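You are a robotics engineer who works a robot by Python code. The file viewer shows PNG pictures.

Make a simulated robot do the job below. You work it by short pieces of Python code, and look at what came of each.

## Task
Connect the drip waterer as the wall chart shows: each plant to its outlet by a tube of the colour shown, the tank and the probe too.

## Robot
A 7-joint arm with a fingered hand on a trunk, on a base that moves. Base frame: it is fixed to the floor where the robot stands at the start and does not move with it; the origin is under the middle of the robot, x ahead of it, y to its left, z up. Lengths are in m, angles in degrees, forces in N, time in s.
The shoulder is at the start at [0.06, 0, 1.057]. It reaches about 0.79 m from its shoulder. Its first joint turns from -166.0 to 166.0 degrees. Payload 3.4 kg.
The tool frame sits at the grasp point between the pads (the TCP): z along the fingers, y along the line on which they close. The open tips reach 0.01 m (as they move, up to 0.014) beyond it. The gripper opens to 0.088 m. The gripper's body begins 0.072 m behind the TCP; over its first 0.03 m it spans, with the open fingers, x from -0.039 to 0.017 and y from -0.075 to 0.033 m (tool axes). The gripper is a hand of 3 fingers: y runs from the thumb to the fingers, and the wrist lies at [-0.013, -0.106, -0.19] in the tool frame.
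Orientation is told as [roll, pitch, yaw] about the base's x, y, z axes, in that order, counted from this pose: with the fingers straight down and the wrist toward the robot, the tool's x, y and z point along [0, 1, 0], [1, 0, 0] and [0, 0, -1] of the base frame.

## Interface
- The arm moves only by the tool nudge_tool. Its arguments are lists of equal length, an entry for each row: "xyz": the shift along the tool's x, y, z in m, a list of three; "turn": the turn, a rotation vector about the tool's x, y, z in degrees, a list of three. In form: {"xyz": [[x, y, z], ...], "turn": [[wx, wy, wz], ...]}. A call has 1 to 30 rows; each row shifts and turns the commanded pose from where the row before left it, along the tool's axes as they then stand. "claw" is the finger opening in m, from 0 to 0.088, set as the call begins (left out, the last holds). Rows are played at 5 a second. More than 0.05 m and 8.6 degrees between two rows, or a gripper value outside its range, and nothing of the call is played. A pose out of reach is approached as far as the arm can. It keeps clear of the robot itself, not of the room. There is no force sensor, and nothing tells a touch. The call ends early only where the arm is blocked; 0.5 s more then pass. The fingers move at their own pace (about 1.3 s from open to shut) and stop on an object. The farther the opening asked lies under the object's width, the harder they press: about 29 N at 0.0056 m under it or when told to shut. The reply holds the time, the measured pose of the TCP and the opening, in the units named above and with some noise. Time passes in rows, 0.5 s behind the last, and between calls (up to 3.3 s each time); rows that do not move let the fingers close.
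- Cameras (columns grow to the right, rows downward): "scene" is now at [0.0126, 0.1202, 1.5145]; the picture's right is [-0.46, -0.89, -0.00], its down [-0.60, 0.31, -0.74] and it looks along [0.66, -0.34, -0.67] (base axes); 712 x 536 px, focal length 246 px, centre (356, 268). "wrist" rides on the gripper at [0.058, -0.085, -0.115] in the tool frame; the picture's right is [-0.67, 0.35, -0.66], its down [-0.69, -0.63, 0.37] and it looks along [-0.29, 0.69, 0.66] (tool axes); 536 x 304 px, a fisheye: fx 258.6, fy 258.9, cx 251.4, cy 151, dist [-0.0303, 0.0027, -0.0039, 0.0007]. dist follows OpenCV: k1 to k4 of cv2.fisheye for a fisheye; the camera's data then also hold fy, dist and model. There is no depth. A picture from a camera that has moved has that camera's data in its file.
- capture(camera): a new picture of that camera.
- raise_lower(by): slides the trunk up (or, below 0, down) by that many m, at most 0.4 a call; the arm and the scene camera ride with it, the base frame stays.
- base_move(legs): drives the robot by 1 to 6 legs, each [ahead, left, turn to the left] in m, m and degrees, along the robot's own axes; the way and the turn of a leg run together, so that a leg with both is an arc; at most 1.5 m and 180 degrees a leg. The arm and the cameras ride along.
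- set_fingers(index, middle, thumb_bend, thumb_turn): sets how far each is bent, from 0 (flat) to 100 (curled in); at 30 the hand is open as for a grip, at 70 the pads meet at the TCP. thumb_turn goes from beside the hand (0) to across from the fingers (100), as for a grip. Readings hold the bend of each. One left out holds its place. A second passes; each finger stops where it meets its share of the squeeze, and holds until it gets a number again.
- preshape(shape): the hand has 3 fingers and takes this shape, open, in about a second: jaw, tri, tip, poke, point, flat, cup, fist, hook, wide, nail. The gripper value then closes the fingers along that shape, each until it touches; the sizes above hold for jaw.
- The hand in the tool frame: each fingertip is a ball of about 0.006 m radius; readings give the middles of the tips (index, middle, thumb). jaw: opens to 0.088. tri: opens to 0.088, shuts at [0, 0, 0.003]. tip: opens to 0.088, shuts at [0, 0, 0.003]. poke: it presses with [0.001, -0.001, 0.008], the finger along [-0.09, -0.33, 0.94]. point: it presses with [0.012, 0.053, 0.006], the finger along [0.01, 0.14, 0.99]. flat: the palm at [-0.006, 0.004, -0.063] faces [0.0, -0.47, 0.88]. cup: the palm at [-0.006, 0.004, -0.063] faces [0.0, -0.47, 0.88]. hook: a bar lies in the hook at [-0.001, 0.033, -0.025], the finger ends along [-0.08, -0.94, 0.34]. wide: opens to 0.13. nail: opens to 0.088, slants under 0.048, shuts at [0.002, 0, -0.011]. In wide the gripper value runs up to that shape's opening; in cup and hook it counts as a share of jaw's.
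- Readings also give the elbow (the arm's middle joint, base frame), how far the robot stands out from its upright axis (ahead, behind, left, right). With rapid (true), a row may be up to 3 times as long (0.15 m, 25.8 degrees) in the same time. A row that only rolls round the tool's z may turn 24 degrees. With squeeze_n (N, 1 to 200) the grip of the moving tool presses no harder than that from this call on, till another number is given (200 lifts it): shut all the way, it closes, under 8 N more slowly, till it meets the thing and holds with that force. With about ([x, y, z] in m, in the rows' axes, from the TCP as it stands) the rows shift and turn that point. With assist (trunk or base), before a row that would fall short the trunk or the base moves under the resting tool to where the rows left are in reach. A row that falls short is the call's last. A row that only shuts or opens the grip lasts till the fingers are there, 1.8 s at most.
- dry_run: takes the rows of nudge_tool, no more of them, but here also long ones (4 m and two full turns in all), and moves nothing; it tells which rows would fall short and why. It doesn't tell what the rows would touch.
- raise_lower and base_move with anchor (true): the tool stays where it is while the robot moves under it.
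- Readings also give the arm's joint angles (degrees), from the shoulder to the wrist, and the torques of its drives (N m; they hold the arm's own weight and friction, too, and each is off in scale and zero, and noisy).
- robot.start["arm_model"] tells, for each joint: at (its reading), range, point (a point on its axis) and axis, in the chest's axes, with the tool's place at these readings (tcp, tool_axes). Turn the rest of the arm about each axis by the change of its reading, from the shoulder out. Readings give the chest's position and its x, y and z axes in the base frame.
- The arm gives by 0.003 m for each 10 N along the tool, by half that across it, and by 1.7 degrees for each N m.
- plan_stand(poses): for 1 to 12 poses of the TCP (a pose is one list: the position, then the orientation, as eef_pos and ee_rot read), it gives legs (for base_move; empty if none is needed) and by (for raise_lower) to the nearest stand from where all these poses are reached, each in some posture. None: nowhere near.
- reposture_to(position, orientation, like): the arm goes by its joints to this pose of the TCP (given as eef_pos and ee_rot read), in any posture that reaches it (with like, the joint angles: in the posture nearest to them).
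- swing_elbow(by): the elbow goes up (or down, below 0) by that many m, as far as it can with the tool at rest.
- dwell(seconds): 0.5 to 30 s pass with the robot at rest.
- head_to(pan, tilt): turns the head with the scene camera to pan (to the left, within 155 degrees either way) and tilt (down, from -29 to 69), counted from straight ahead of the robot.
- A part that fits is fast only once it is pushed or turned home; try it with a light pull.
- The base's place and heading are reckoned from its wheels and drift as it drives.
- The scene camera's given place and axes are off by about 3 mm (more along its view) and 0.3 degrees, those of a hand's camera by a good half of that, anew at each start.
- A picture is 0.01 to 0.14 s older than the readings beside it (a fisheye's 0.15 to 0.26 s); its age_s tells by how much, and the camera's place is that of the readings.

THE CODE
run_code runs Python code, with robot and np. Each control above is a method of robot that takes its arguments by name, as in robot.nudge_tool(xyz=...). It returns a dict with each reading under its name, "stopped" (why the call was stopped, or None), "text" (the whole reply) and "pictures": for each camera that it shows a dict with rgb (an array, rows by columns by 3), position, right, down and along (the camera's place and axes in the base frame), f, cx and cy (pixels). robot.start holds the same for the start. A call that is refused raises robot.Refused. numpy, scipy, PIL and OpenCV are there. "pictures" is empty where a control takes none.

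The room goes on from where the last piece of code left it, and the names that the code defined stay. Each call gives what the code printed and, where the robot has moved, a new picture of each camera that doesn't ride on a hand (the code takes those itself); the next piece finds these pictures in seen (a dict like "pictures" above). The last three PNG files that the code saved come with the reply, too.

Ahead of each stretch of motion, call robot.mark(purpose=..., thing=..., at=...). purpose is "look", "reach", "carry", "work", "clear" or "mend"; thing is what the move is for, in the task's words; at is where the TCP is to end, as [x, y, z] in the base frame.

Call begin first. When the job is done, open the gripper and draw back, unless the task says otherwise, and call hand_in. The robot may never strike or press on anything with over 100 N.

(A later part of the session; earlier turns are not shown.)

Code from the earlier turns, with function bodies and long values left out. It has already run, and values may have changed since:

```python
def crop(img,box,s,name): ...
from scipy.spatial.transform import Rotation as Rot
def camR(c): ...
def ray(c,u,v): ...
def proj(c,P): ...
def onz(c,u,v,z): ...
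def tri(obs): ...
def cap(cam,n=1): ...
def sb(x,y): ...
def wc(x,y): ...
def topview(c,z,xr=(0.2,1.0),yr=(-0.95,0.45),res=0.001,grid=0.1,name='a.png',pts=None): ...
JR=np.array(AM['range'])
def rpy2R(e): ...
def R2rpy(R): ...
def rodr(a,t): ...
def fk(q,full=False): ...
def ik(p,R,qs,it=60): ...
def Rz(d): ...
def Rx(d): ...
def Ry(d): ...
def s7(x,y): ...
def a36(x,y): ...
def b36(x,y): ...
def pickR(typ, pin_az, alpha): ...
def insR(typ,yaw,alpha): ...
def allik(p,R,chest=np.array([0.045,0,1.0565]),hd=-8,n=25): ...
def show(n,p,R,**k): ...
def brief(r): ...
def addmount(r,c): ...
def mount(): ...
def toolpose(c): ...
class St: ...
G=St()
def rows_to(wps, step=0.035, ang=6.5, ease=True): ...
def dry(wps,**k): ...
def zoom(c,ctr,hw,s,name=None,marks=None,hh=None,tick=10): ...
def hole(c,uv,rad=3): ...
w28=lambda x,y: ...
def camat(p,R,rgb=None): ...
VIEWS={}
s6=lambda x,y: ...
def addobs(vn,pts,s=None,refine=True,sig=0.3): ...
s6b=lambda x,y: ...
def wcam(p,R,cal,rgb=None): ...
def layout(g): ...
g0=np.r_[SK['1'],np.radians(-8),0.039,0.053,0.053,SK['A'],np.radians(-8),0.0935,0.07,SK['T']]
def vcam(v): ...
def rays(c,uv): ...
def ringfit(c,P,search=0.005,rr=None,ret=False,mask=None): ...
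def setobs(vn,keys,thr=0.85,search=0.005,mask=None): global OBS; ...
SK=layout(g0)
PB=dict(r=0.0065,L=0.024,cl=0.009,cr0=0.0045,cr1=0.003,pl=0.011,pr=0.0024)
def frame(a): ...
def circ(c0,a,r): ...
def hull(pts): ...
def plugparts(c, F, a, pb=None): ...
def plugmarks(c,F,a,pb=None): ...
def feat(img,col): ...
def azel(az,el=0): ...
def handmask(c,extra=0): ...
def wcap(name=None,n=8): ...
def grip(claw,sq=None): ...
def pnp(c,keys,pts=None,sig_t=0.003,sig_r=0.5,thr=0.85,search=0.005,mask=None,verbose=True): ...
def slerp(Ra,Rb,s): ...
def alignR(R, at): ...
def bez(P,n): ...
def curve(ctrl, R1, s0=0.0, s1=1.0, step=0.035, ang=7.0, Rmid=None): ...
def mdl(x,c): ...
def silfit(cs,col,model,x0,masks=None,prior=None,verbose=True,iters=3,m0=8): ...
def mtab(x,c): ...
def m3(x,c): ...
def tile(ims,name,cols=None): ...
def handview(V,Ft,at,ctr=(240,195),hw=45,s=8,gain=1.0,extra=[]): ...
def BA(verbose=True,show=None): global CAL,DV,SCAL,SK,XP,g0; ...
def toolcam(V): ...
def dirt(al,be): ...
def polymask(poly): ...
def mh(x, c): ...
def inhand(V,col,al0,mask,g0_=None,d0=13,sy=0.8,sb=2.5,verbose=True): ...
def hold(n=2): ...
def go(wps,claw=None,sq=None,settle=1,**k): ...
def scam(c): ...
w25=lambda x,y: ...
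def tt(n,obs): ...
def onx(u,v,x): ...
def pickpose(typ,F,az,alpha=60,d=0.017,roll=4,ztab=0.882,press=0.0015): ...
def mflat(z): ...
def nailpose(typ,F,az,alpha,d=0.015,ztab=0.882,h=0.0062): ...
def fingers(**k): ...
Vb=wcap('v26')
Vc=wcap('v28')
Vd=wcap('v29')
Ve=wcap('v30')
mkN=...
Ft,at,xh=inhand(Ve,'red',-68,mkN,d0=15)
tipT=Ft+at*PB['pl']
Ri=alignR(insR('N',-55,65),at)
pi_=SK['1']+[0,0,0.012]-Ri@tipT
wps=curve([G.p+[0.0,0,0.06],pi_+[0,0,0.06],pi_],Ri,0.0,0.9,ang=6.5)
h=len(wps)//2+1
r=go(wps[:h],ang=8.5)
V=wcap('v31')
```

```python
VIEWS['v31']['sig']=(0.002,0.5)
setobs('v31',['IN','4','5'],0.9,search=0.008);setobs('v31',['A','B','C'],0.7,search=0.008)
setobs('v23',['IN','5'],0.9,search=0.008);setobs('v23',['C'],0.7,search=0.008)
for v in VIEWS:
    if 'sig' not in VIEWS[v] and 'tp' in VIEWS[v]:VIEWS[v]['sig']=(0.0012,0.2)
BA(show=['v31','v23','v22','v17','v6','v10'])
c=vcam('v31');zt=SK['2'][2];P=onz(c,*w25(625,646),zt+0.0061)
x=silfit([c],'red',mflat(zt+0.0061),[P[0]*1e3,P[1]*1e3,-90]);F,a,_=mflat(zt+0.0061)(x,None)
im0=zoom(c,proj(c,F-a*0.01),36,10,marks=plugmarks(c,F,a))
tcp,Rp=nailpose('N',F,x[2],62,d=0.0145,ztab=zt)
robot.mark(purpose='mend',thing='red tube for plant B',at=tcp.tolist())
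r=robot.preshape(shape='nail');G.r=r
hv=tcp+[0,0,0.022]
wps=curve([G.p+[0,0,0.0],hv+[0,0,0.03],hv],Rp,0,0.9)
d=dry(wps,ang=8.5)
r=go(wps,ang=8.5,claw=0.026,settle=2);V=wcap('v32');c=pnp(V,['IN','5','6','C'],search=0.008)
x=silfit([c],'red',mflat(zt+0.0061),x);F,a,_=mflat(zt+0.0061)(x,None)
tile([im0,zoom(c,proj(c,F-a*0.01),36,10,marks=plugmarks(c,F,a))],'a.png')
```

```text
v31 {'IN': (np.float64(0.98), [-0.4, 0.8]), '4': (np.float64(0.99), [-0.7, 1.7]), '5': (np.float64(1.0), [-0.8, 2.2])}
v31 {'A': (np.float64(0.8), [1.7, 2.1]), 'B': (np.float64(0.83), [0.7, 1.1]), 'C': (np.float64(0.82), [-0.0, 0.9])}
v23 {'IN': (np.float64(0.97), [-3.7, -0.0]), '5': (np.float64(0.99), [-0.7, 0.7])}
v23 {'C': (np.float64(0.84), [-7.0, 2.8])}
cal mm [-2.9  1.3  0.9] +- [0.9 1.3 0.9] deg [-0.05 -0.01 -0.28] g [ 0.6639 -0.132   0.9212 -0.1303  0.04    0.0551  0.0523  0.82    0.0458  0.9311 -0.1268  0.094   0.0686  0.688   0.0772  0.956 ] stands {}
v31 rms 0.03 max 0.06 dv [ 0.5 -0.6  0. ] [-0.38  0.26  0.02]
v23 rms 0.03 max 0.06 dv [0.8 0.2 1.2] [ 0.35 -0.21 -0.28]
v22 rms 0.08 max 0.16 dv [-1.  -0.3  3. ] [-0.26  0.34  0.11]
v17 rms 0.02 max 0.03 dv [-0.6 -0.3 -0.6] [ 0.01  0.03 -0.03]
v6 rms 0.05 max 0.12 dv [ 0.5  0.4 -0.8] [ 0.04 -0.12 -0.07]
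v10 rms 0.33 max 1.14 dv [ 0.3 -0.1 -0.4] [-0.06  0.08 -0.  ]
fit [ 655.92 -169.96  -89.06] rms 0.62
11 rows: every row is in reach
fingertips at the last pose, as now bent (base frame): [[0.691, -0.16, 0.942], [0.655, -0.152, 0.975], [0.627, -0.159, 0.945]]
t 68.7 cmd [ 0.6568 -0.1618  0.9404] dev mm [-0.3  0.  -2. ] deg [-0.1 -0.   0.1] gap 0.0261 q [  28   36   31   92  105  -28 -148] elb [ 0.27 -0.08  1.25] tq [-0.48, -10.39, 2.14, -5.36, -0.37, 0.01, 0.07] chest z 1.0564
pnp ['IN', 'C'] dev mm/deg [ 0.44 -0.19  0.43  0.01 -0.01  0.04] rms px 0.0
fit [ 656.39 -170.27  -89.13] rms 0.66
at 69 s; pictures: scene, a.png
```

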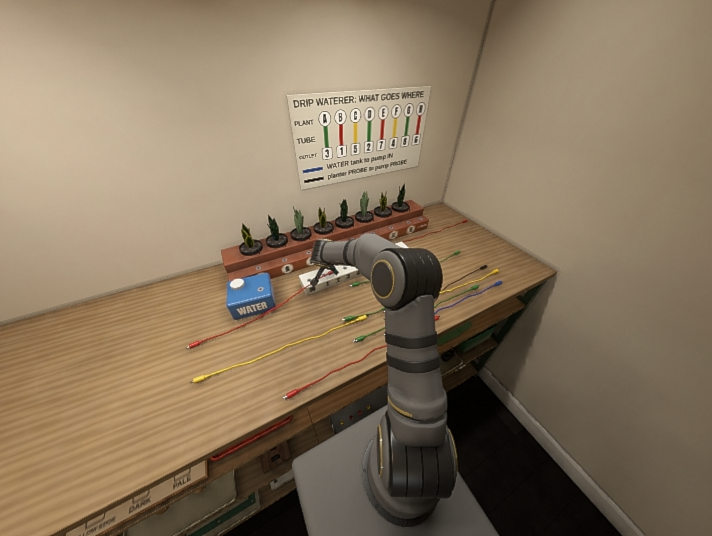

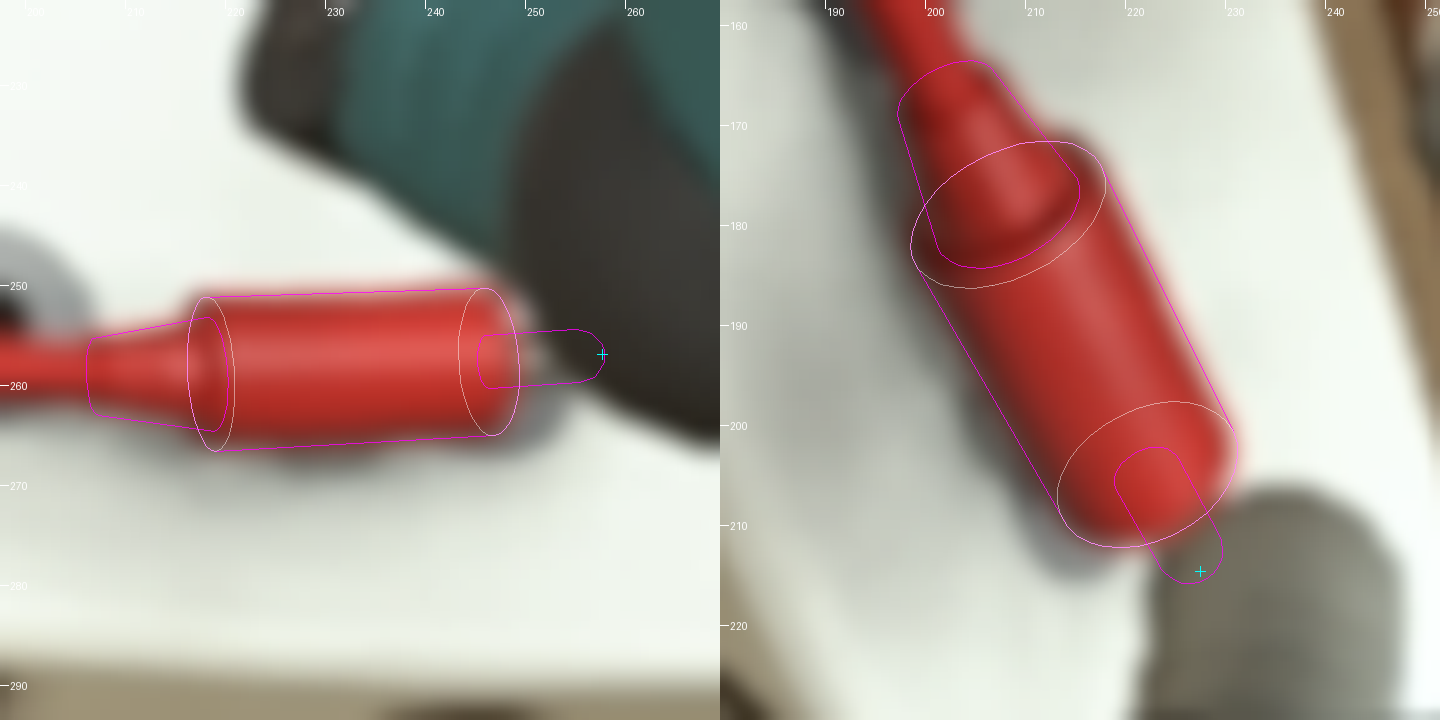

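```python
tcp,Rp=nailpose('N',F,x[2],62,d=0.0145,ztab=zt);tcp-=c['tp']-G.p
robot.mark(purpose='reach',thing='red tube for plant B',at=tcp.tolist())
r=go([(tcp+[0,0,0.008],Rp,0.012),(tcp,Rp,0.004)],settle=0)
Ft,at=Rp.T@(F-(tcp+c['tp']-V['tp'])),Rp.T@a
r=grip(0.0,8)
robot.mark(purpose='carry',thing='red tube to outlet 1',at=(SK['1']+[0,0,0.03]).tolist())
r=go([(G.p,None),(G.p+[0,0,0.016],None,0.008)],settle=0);Va=wcap('v33');print(r['fingertips'])
r=go([(G.p+[0,0,0.016],None,0.008)],claw=0.0,sq=20);Vb=wcap('v34');print(r['fingertips'],r['bend'])
tile([handview(Va,Ft,at,gain=1.3,ctr=(250,195)),handview(Vb,Ft,at,gain=1.3,ctr=(250,195))],'a.png')
def plugR(typ,psi,gam,rho,alpha):
    R0_=pickR(typ,0,alpha);s=1 if (Rx(5)@R0_[:,1])[2]>0 else -1
    return Rz(psi)@Ry(gam)@Rx(s*rho)@R0_
def sstep(s,a,b):
    t=np.clip((s-a)/(b-a),0,1);return t*t*(3-2*t)*0.5+t*0.5
def path(ctrl,Rf,step=0.035,ang=7.0):
    P=[G.p]+list(ctrl);dense=np.array([G.p]+bez(P,200));ss=np.arange(201)/200
    E0=Rf(0).T@G.R
    Rat=lambda s:Rf(s)@slerp(E0,np.eye(3),min(1,3*s))
    Rs=[Rat(s) for s in ss]
    cost=np.r_[0,np.cumsum([max(np.linalg.norm(dense[i+1]-dense[i])/step,Rot.from_matrix(Rs[i].T@Rs[i+1]).magnitude()*57.3/ang) for i in range(200)])]
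    n=int(np.ceil(cost[-1]))+1
    tt=np.r_[0.5,np.ones(n-2),0.5].cumsum() if n>2 else np.arange(1,n+1.);tt=tt/tt[-1]*cost[-1];out=[]
    for t in tt:
        s=np.interp(t,cost,ss);out.append((np.array([np.interp(s,ss,dense[:,j]) for j in range(3)]),Rat(s),0.049))
    return out
HAND=[((0.002,0.011,-0.011),0.007),((0.002,-0.011,-0.011),0.007),((0.003,0.028,-0.014),0.008),((0.001,-0.03,-0.010),0.009),((0.007,0.037,-0.032),0.009),((0,-0.03,-0.036),0.011),((-0.009,0.010,-0.024),0.008),((-0.012,0.028,-0.028),0.009),((0.009,0.026,-0.062),0.01),((-0.014,0.026,-0.062),0.01),((0,-0.015,-0.07),0.015),((-0.018,0.0,-0.085),0.02),((-0.002,0.0,-0.085),0.018),((-0.011,-0.045,-0.11),0.036),((-0.012,-0.075,-0.15),0.04),((-0.013,-0.106,-0.19),0.048),((0.056+0.008,-0.092-0.004,-0.122+0.007),0.017),((0.056-0.005,-0.092+0.004,-0.122-0.007),0.017)]
HP=np.array([h[0] for h in HAND]);HR=np.array([h[1] for h in HAND])
def boxes():
    RT=rodr([0,0,1],g0[3]);o=RT.T@SK['1'];u0,v0=o[0]-0.6745,o[1]+0.044
    B={'table':([0.32,-0.84,0.8],[0.93,1.5,0.882]),'pump':([0.648,-0.402,0.88],[0.715,0.036,0.9213]),'step':([0.783,-0.605,0.88],[0.84,0.255,0.931]),'upper':([0.831,-0.605,0.88],[0.93,0.255,0.964]),'plants':([0.845,-0.56,0.96],[0.93,0.2,1.07]),'tank':([0.636,0.128,0.88],[0.752,0.268,0.957]),'wallR':([0,-1.0,0],[1,-0.82,2])}
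    return RT,{k:(np.array(a)+[u0,v0,0],np.array(b)+[u0,v0,0]) for k,(a,b) in B.items()}
PLUGGED=[]
def clear(poses,skip=0,verbose=True):
    RT,B=boxes();out={}
    for k in PLUGGED:
        o=RT.T@SK[k];B['plug'+k]=(o-[0.006,0.006,0],o+[0.006,0.006,0.033])
    for i,w in enumerate(poses):
        P=(w[0]+HP@w[1].T)@RT
        for k,(a,b) in B.items():
            d=np.linalg.norm(np.maximum(np.maximum(a-P,P-b),0),axis=1)-HR;d[:skip]=9;j=d.argmin()
            if d[j]<0.02 and (k not in out or d[j]<out[k][0]/1e3):out[k]=(round(float(d[j])*1e3),i,int(j))
    if verbose:print('clearance mm (row, ball):',out)
    return out
Ft,at,xh=inhand(Vb,'red',-66,mkN,d0=15)
al=abs(xh[3]);tipT=Ft+at*PB['pl']
Rf=lambda s:plugR('N',-89,90*sstep(s,0.25,0.95),90*sstep(s,0,0.7),62)
Ri=alignR(Rf(1),at);pi_=SK['1']+[0,0,0.012]-Ri@tipT;E1=Rf(1).T@Ri
Rf2=lambda s:Rf(s)@slerp(np.eye(3),E1,sstep(s,0.5,1))
wps=path([G.p+[-0.01,0,0.07],pi_+[-0.01,0,0.08],pi_],Rf2)
print(R2rpy(Ri));clear(wps);d=dry(wps,ang=8.5)
```

```text
t 69.9 cmd [ 0.6568 -0.162   0.918 ] dev mm [-0.4 -0.3 -0.8] deg [-0.1 -0.   0.1] gap 0.0262 q [  26   38   28   93  100  -26 -142] elb [ 0.28 -0.08  1.24] tq [-0.4, -8.88, 1.72, -3.88, -0.1, 0.03, 0.07] chest z 1.0565
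t 70.8 gap 0.0165 tips [[0.0017, 0.0136, -0.0107], [-0.0064, -0.0039, -0.0405], [0.0016, -0.0136, -0.0107]] bend [72.0, 93.0, 50.0, 100.0] dev [1.1 0.1 1.1] tq [0.45, -7.47, 1.16, -2.32, 0.44, -0.37, -0.01]
t 72.1 cmd [ 0.6568 -0.162   0.934 ] dev mm [-0.   0.1 -1.8] deg [-0.2  0.1  0. ] gap 0.0086 q [  28   36   30   92  104  -28 -146] elb [ 0.27 -0.08  1.25] tq [0.4, -10.96, 2.5, -5.97, -0.17, 0.01, 0.0] chest z 1.0564
[[0.0037, 0.0087, -0.0097], [-0.0069, -0.0032, -0.0452], [0.0025, -0.0118, -0.0122]]
t 73.4 cmd [ 0.6568 -0.162   0.95  ] dev mm [-0.3 -0.5  0.5] deg [-0.3  0.1  0. ] gap 0.0081 q [  30   35   33   91  108  -29 -150] elb [ 0.26 -0.08  1.25] tq [0.47, -10.01, 2.75, -6.09, -0.19, 0.02, 0.02] chest z 1.0564
[[0.0037, 0.0087, -0.0097], [-0.0064, -0.0019, -0.049], [0.0025, -0.0118, -0.0122]] [74.0, 100.0, 50.0, 100.0]
fit [  3.66   2.3   -7.89 -77.34  -1.84  17.9 ] rms 1.38
mid [  3.1  -1.6 -11. ] pin tip [-23.6   1.4  -1.8]
[ 77.3361  -1.8405 -89.2478]
clearance mm (row, ball): {}
23 rows: every row is in reach
fingertips at the last pose, as now bent (base frame): [[0.662, -0.139, 0.96], [0.622, -0.128, 0.958], [0.66, -0.118, 0.959]]
at 73 s; pictures: scene, a.png
```

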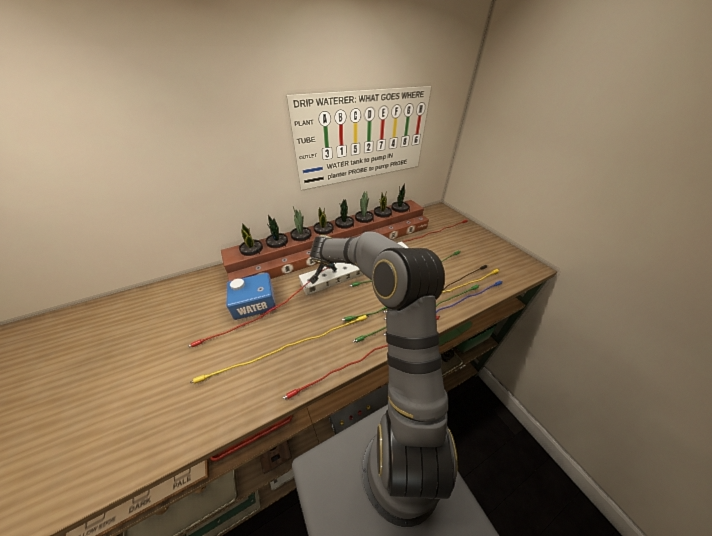

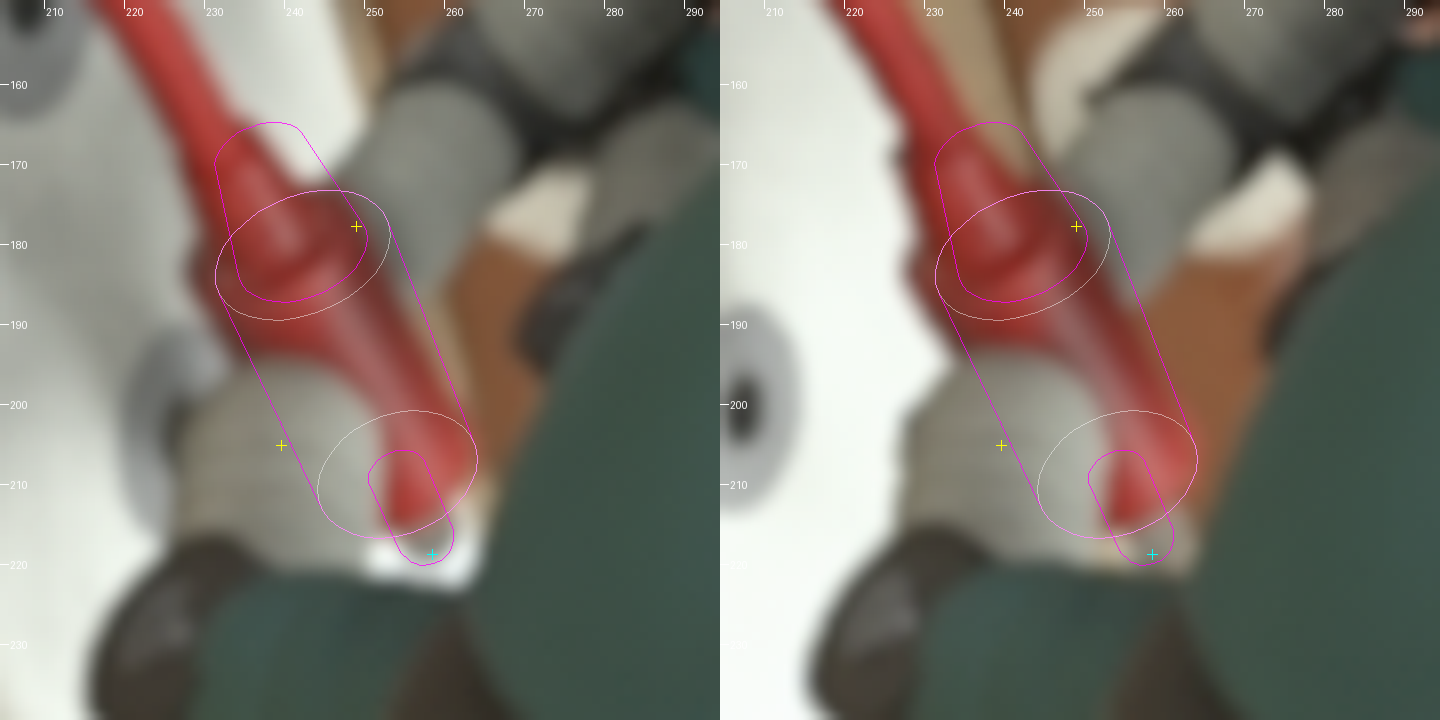

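```python
_feat=feat
def feat(img,col):
    I=img.astype(float)
    if col=='red': return (I[...,0]-1.9*I[...,1]+0.9*I[...,2])/(I.sum(-1)/3+25)
    return _feat(img,col)
Ft,at,xh=inhand(Vb,'red',-66,mkN,d0=15);tipT=Ft+at*PB['pl']
Ri=alignR(Rf(1),at);pi_=SK['1']+[0,0,0.014]-Ri@tipT;E1=Rf(1).T@Ri
wps=path([G.p+[-0.01,0,0.07],pi_+[-0.01,0,0.08],pi_],Rf2)
h=len(wps)*3//5
r=go(wps[:h],ang=8.5);print(r['fingertips'],r['bend'])
V=wcap('v35');tile([handview(Vb,Ft,at,gain=1.3,ctr=(250,195)),handview(V,Ft,at,gain=1.1,ctr=(250,195))],'a.png');crop(V['rgb'],(0,0,536,304),2.5,'c.png')
```

```text
fit [  3.85   2.94  -7.   -75.14  -3.6   18.57] rms 1.22
mid [  3.1  -1.6 -11. ] pin tip [-23.7   1.1   0.3]
t 76.5 cmd [ 0.6562 -0.1444  1.0106] dev mm [-0.1 -0.3 -1.3] deg [-0.2  0.1 -0.3] gap 0.0072 q [ 51  45  52 120   8 -73 -17] elb [ 0.24 -0.15  1.22] tq [-0.47, -8.19, 4.18, -3.97, -0.68, -0.53, 0.09] chest z 1.0563
[[0.0028, 0.0078, -0.0106], [-0.0064, -0.0019, -0.049], [0.0025, -0.0118, -0.0122]] [74.0, 100.0, 50.0, 100.0]
at 77 s; pictures: scene, a.png, c.png
```

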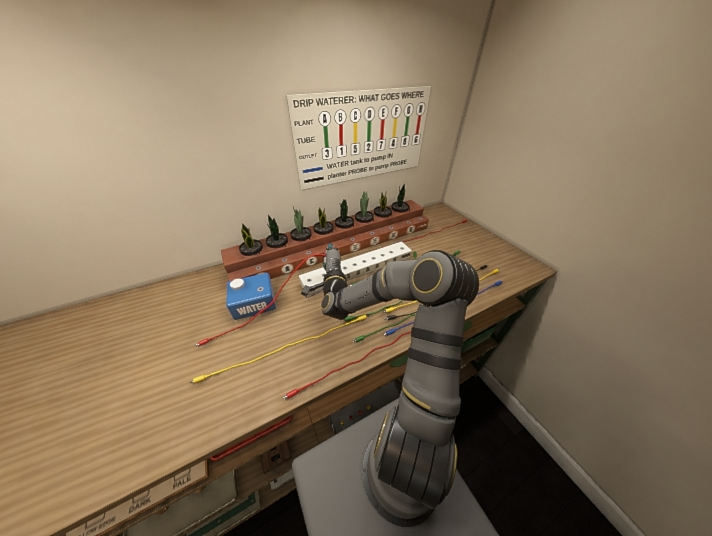

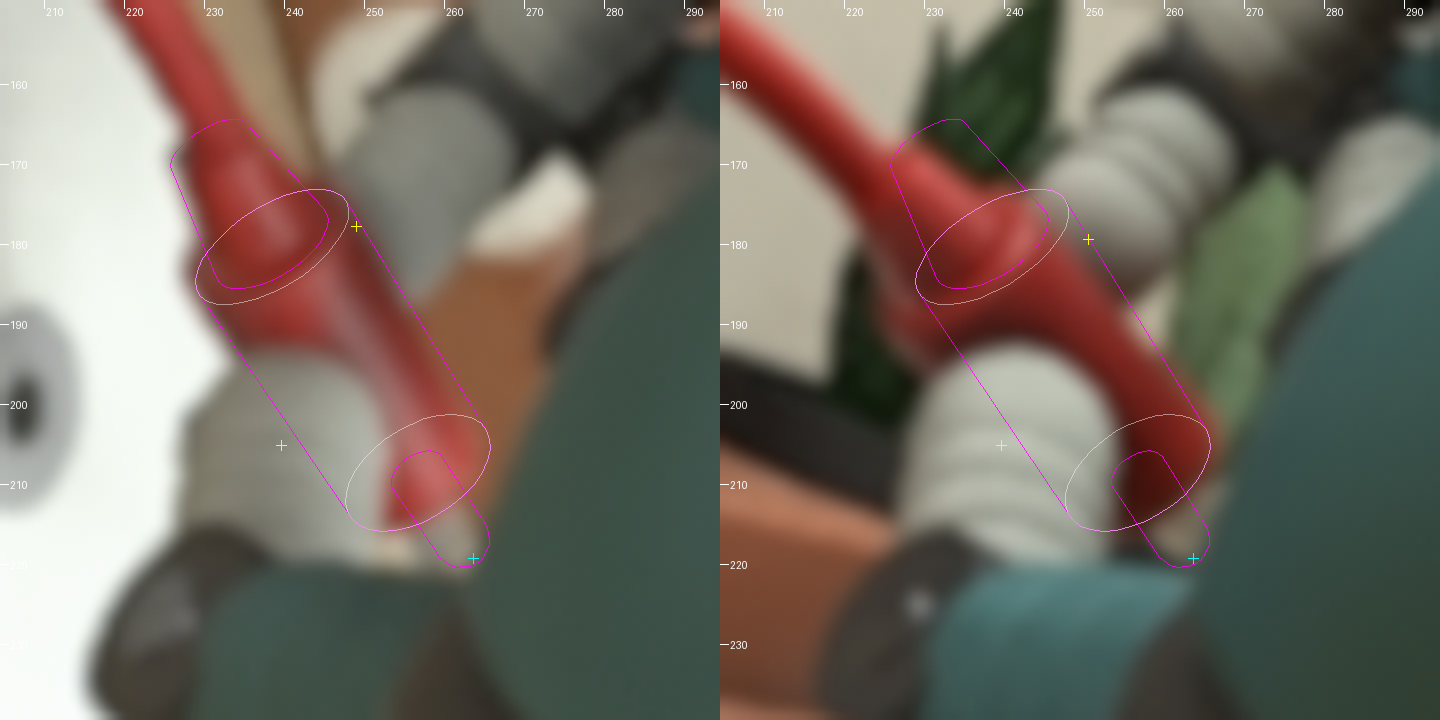

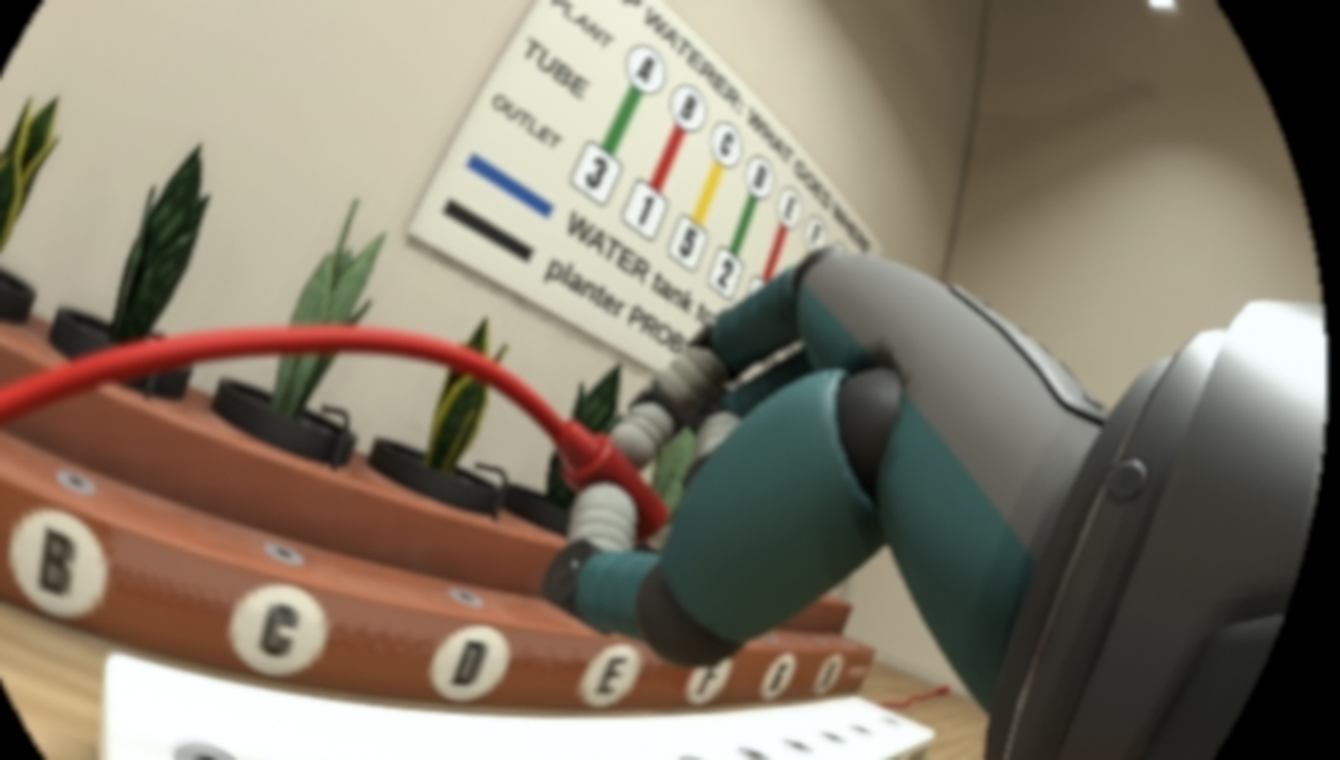

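```python
r=go(wps[h:],ang=8.5,settle=2);print(r['fingertips'],r['bend'])
V=wcap('v36');tile([handview(V,Ft,at,gain=1.1,ctr=(250,195),s=10)],'a.png');crop(V['rgb'],(0,0,536,304),2.5,'c.png')
S=scam(cap('scene',16));zoom(S,proj(S,SK['1']+[0,0,0.02]),30,16,'b.png',marks=plugmarks(S,G.p+G.R@Ft,G.R@at)+[(proj(S,SK['1']),(255,0,0))])
```

```text
t 81.7 cmd [ 0.6696 -0.1293  0.9581] dev mm [-1.3  0.  -1.1] deg [-0.1 -0.2 -0.2] gap 0.0002 q [ 53  69  65 113  16 -79  17] elb [ 0.26 -0.19  1.14] tq [0.04, -9.33, 6.2, -1.86, -0.84, -0.29, 0.0] chest z 1.0563
[[0.0031, 0.0025, -0.011], [-0.0063, -0.003, -0.0465], [0.0022, -0.0051, -0.0119]] [76.0, 98.0, 55.0, 100.0]
at 82 s; pictures: scene, a.png, c.png, b.png
```

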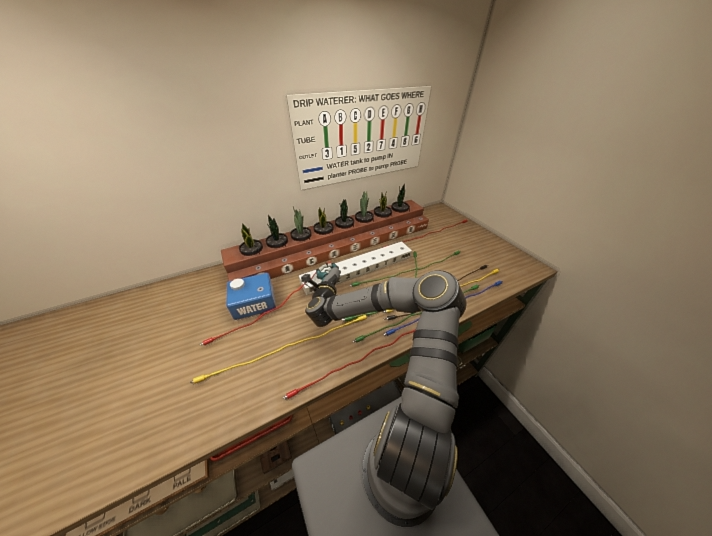

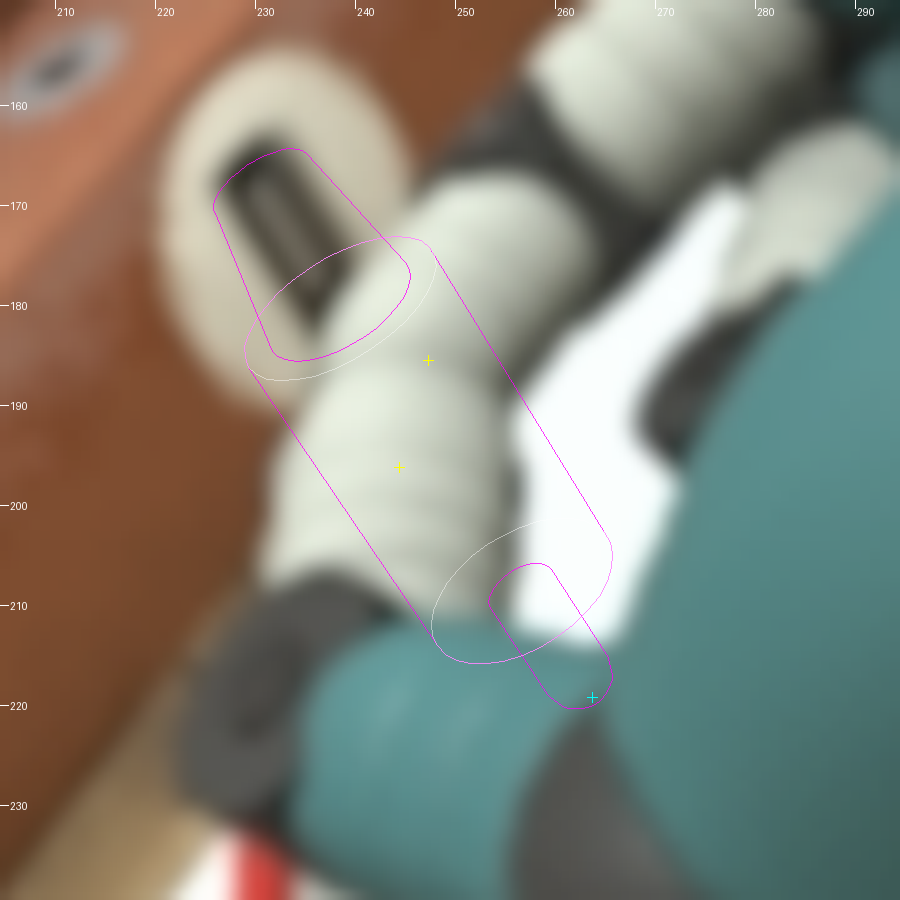

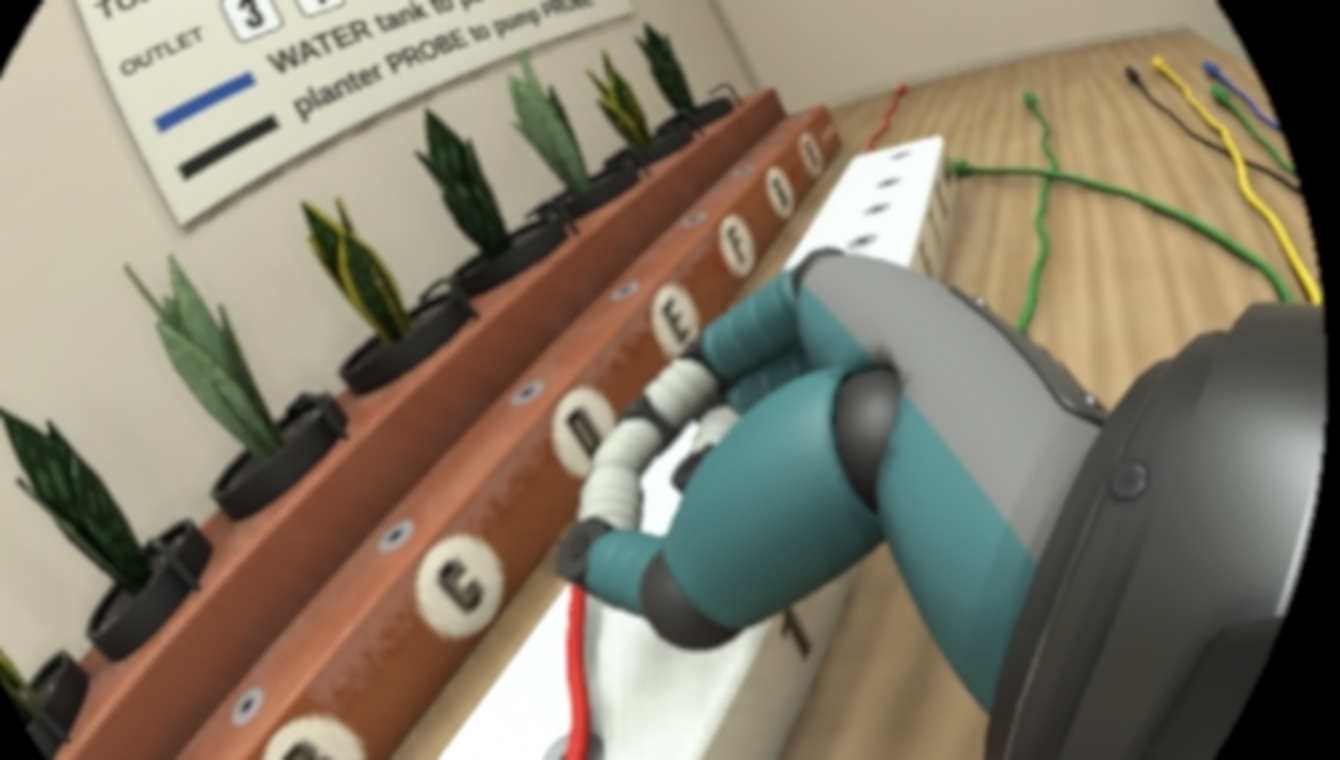

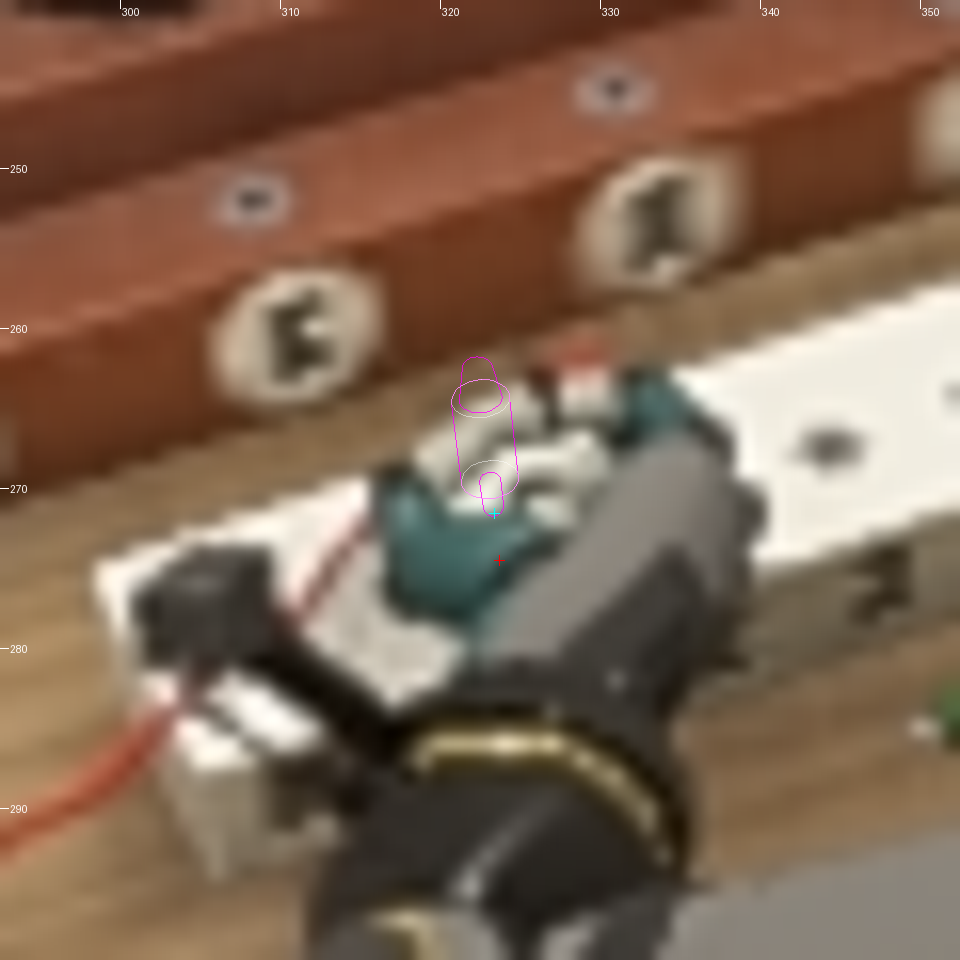

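```python
P=onz(S,328.7,261.5,0.9275);print(P)
robot.mark(purpose='mend',thing='red tube for plant B',at=P.tolist())
Rp=pickR('N',-80,75);hv=P+[-0.012,0.0,0.06]
wps=curve([G.p+[-0.02,0,0.06],hv+[0,0,0.01],hv],Rp,0.05,0.95)
clear(wps);d=dry(wps,ang=8.5)
r=go(wps,ang=8.5,claw=0.03,settle=0)
r=robot.preshape(shape='jaw');G.r=r
V=wcap('v37');crop(V['rgb'],(0,0,536,304),2.5,'c.png')
```

```text
[ 0.708  -0.1785  0.9275]
clearance mm (row, ball): {}
19 rows: every row is in reach
fingertips at the last pose, as now bent (base frame): [[0.697, -0.173, 0.996], [0.692, -0.174, 1.033], [0.69, -0.174, 0.998]]
t 86.1 cmd [ 0.696  -0.1785  0.9875] dev mm [ 0.1  0.3 -0.6] deg [-0.2  0.1 -0.2] gap 0.0296 q [ 14  40   4  68   9  34 -41] elb [ 0.3  -0.06  1.24] tq [-0.34, -11.63, 0.38, -6.72, 0.08, -0.3, 0.02] chest z 1.0567
at 87 s; pictures: scene, c.png
```

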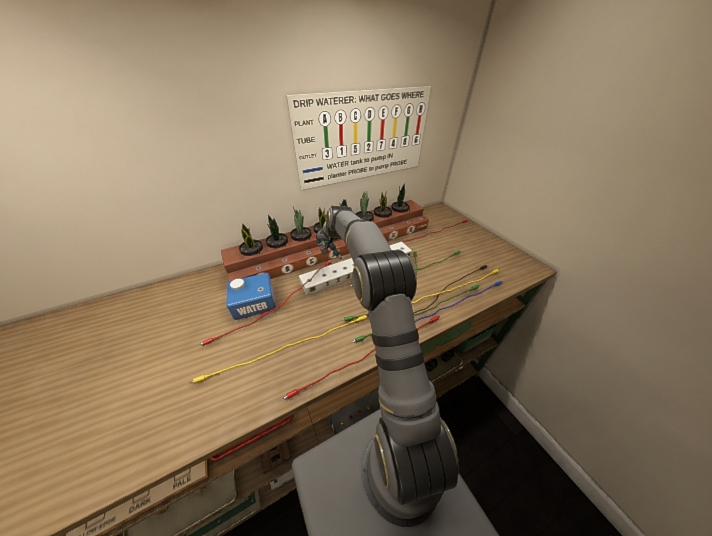

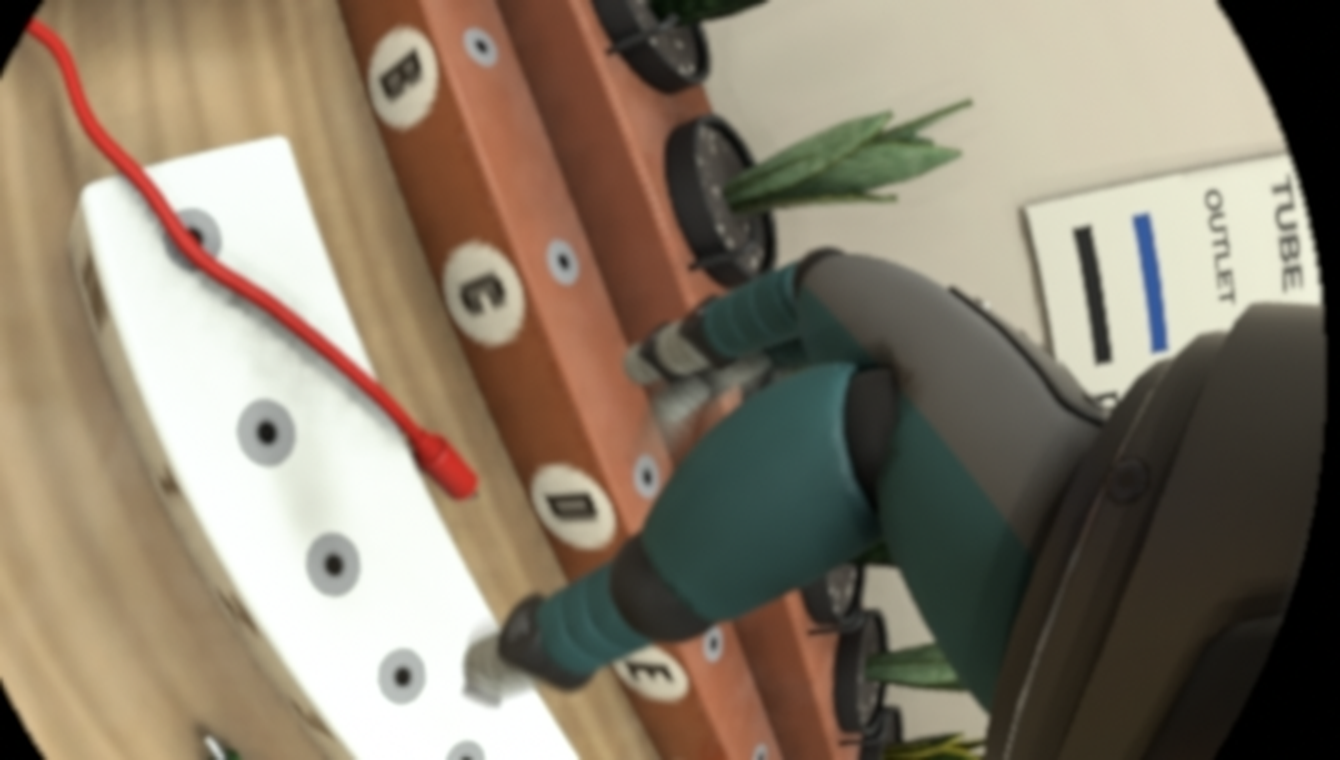

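```python
setobs('v37',['1','2','3'],0.9,search=0.008);setobs('v37',['B','C','D'],0.7,search=0.008);VIEWS['v37']['sig']=(0.0012,0.2)
setobs('v36',['B','C','D','E'],0.7,search=0.008);setobs('v36',['6','7','8','PP'],0.9,search=0.012);VIEWS['v36']['sig']=(0.0012,0.2)
BA(show=['v37','v36'])
c=vcam('v37');S=scam(cap('scene',24))
def m5(x,c): return x[:3]*1e-3,azel(x[3],x[4]),PB
res=[]
for z in(0.905,0.915,0.925):
    P=onz(c,*w25(464,485),z);x=silfit([c],'red',m5,[*(P*1e3),-70,-15],prior=lambda x:np.r_[(x[2]-z*1e3)*10]);res.append(x)
mk_=[(proj(S,m5(x,None)[0]-m5(x,None)[1]*0.0115),col) for x,col in zip(res,[(0,255,255),(255,255,0),(0,255,0)])]
tile([zoom(c,(178,185),24,15,marks=plugmarks(c,*m5(res[1],None))),zoom(S,(326,263),12,30,marks=mk_,tick=5)],'a.png')
```

```text
v37 {'1': (np.float64(0.95), [0.4, -0.3]), '2': (np.float64(0.95), [0.3, -0.0]), '3': (np.float64(0.98), [0.3, -0.3])}
v37 {'B': (np.float64(0.85), [0.9, 0.2]), 'C': (np.float64(0.85), [1.2, -0.1]), 'D': (np.float64(0.71), [1.1, -0.7])}
v36 {'B': (np.float64(0.79), [0.8, 0.7]), 'C': (np.float64(0.77), [0.9, 0.3]), 'D': (np.float64(0.75), [0.7, 0.1]), 'E': (np.float64(0.7), [0.2, 1.2])}
v36 {'6': (np.float64(0.59), [0.9, 0.9]), '7': (np.float64(0.99), [0.7, 0.4]), '8': (np.float64(0.99), [0.9, 0.1]), 'PP': (np.float64(0.96), [1.2, 0.3])}
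cal mm [-3.1  1.3  0.9] +- [0.7 1.  0.8] deg [-0.   -0.03 -0.3 ] g [ 0.664  -0.132   0.9213 -0.1293  0.04    0.0551  0.0523  0.8199  0.046   0.9313 -0.1259  0.0941  0.0687  0.6878  0.0773  0.9561] stands {}
v37 rms 0.11 max 0.22 dv [-0.1  0.1 -0.3] [ 0.05  0.1  -0.02]
v36 rms 0.08 max 0.17 dv [ 0.  -0.1 -0.2] [-0.04 -0.05 -0.13]
fit [ 722.85 -188.97  904.95  -64.63  -19.47] rms 0.46
fit [ 715.94 -184.2   914.8   -61.52  -23.86] rms 0.67
fit [ 713.61 -182.58  918.09  -60.43  -25.4 ] rms 2.58
at 87 s; pictures: a.png
```

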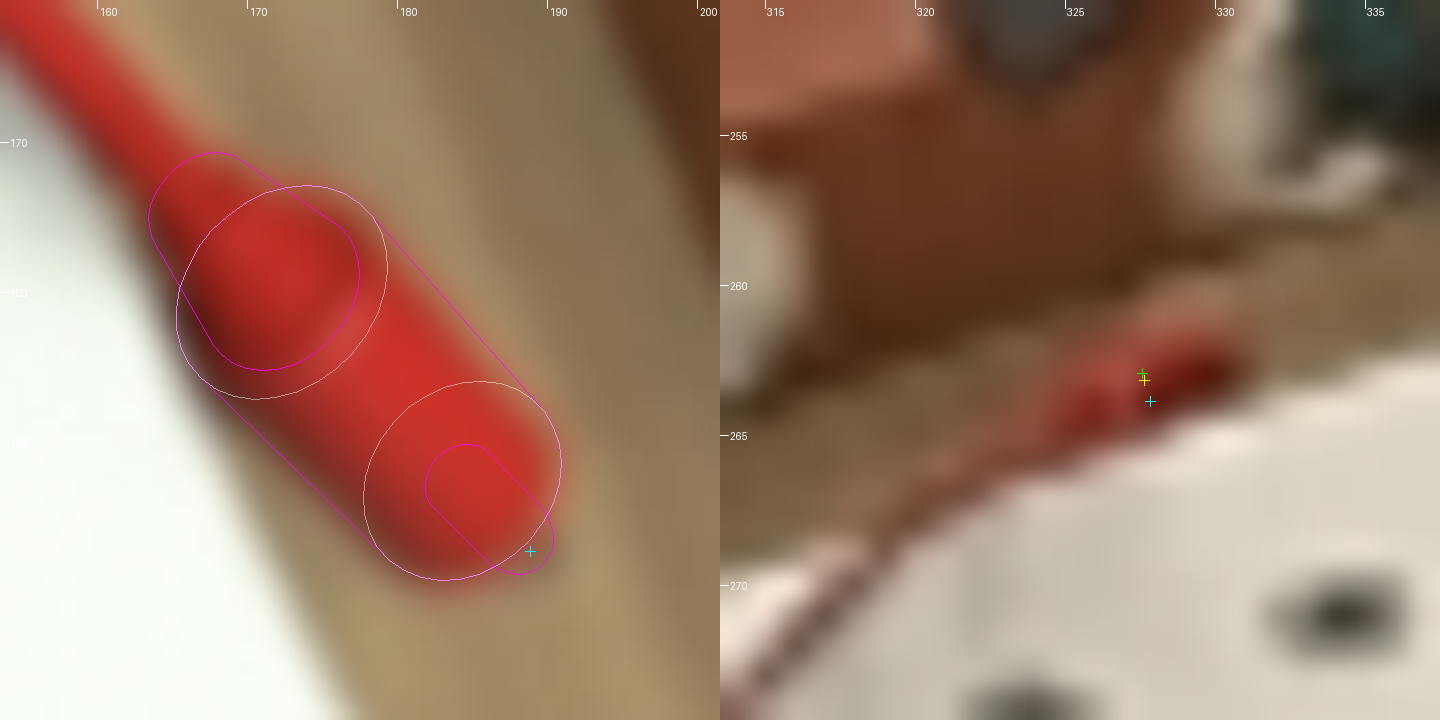

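```python
def iks(p,R,n=14,seed=0):
    rg=np.random.default_rng(seed);out=[]
    az=-np.degrees(np.arctan2(p[1],p[0]-0.06))
    for i in range(n):
        qs=np.array([az+rg.normal()*30,35+rg.normal()*15,rg.normal()*35,90+rg.normal()*20,rg.uniform(-160,160),rg.uniform(-90,90),rg.uniform(-160,160)])
        q,e=ik(p,R,qs,40)
        if e<5e-4:
            el=fk(q,True)[2][3];m=np.min(np.minimum(q-JR[:,0],JR[:,1]-q))
            if el[2]>0.06 and q[1]>-20:out.append((m,q,el))
    return out
for u in(0.42,0.52):
  for dv in(0.15,-0.1,-0.3):
    row=[]
    for az in(90,110,130,150,180,225,270,315,0,45):
        p=np.array([u-0.06,dv,0.89-1.0565]);o=iks(p,pickR('N',az,75))
        row.append('%d:%s'%(az,'--' if not o else int(max(x[0] for x in o))))
    print('N u',u,'dv',dv,' '.join(row))
```

```text
N u 0.42 dv 0.15 90:22 110:17 130:21 150:25 180:34 225:28 270:8 315:-- 0:7 45:28
N u 0.42 dv -0.1 90:24 110:28 130:34 150:36 180:24 225:4 270:-- 315:3 0:23 45:20
N u 0.42 dv -0.3 90:14 110:23 130:37 150:52 180:37 225:20 270:21 315:41 0:33 45:8
N u 0.52 dv 0.15 90:18 110:7 130:8 150:11 180:25 225:50 270:27 315:19 0:31 45:45
N u 0.52 dv -0.1 90:11 110:13 130:20 150:31 180:51 225:27 270:15 315:23 0:45 45:25
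N u 0.52 dv -0.3 90:-- 110:-- 130:-- 150:34 180:62 225:41 270:39 315:58 0:28 45:--
at 87 s; pictures: none, as the robot has not moved
```

```python
def jawpose(F,a,alpha,d=0.016,off=0.0,roll=0):
    # N grip: plug axis through the point 'off' outward of the middle between index and middle tips
    n=np.array([0,0,-1.])+a*a[2];n/=np.linalg.norm(n);n=rodr(a,np.radians(roll))@n;al=np.radians(alpha)
    z=np.cos(al)*a+np.sin(al)*n;x=-(np.sin(al)*a-np.cos(al)*n);R=np.array([x,np.cross(z,x),z]).T
    g=np.array([-0.0005,0,0.0035]);return F-a*d-n*off-R@g,R
xa=(res[0]+res[1])/2;F,a,_=m5(xa,None)
tcp,Rp=jawpose(F,a,60);print(tcp,R2rpy(Rp))
hv=tcp+[0,0,0.03]+Rp[:,1]*0.004
wps=curve([G.p+[0.005,0,-0.005],hv],Rp,0,0.9,step=0.008);d=dry(wps,ang=8.5)
robot.mark(purpose='reach',thing='red tube for plant B',at=tcp.tolist())
r=go(wps,ang=8.5,claw=0.022,settle=2);print(r['fingertips'])
V=wcap('v38');c8=pnp(V,['1','2','3','B','C','D'],search=0.006)
x=silfit([c,c8],'red',m5,xa);F,a,_=m5(x,None);RT=boxes()[0];print(RT.T@(F-a*0.016))
tile([zoom(c,(178,185),24,15,marks=plugmarks(c,F,a)),zoom(c8,proj(c8,F-a*0.01),36,10,marks=plugmarks(c8,F,a))],'a.png');crop(V['rgb'],(0,0,536,304),2.5,'c.png')
```

```text
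[ 0.7122 -0.1724  0.9192] [-8.3326  0.     26.9261]
7 rows: every row is in reach
fingertips at the last pose, as now bent (base frame): [[0.757, -0.145, 0.945], [0.763, -0.157, 0.946], [0.671, -0.193, 0.947]]
t 89.2 cmd [ 0.7158 -0.1706  0.9492] dev mm [-0.4  0.2 -1.3] deg [-0.2 -0.1 -0. ] gap 0.0202 q [ 23  56  16  49  14  48 -62] elb [ 0.32 -0.1   1.18] tq [-0.07, -13.1, 1.74, -6.07, 0.38, -0.31, 0.03] chest z 1.0567
[[0.0054, 0.0171, 0.0036], [-0.009, 0.0161, 0.003], [0.0004, -0.0175, 0.0025]]
pnp ['1', '2', 'B'] dev mm/deg [ 0.07  0.2  -0.31  0.01 -0.06  0.05] rms px 0.01
fit [ 721.96 -187.63  906.13  -62.69  -23.11] rms 0.8
[ 0.7317 -0.0809  0.9124]
at 89 s; pictures: scene, a.png, c.png
```

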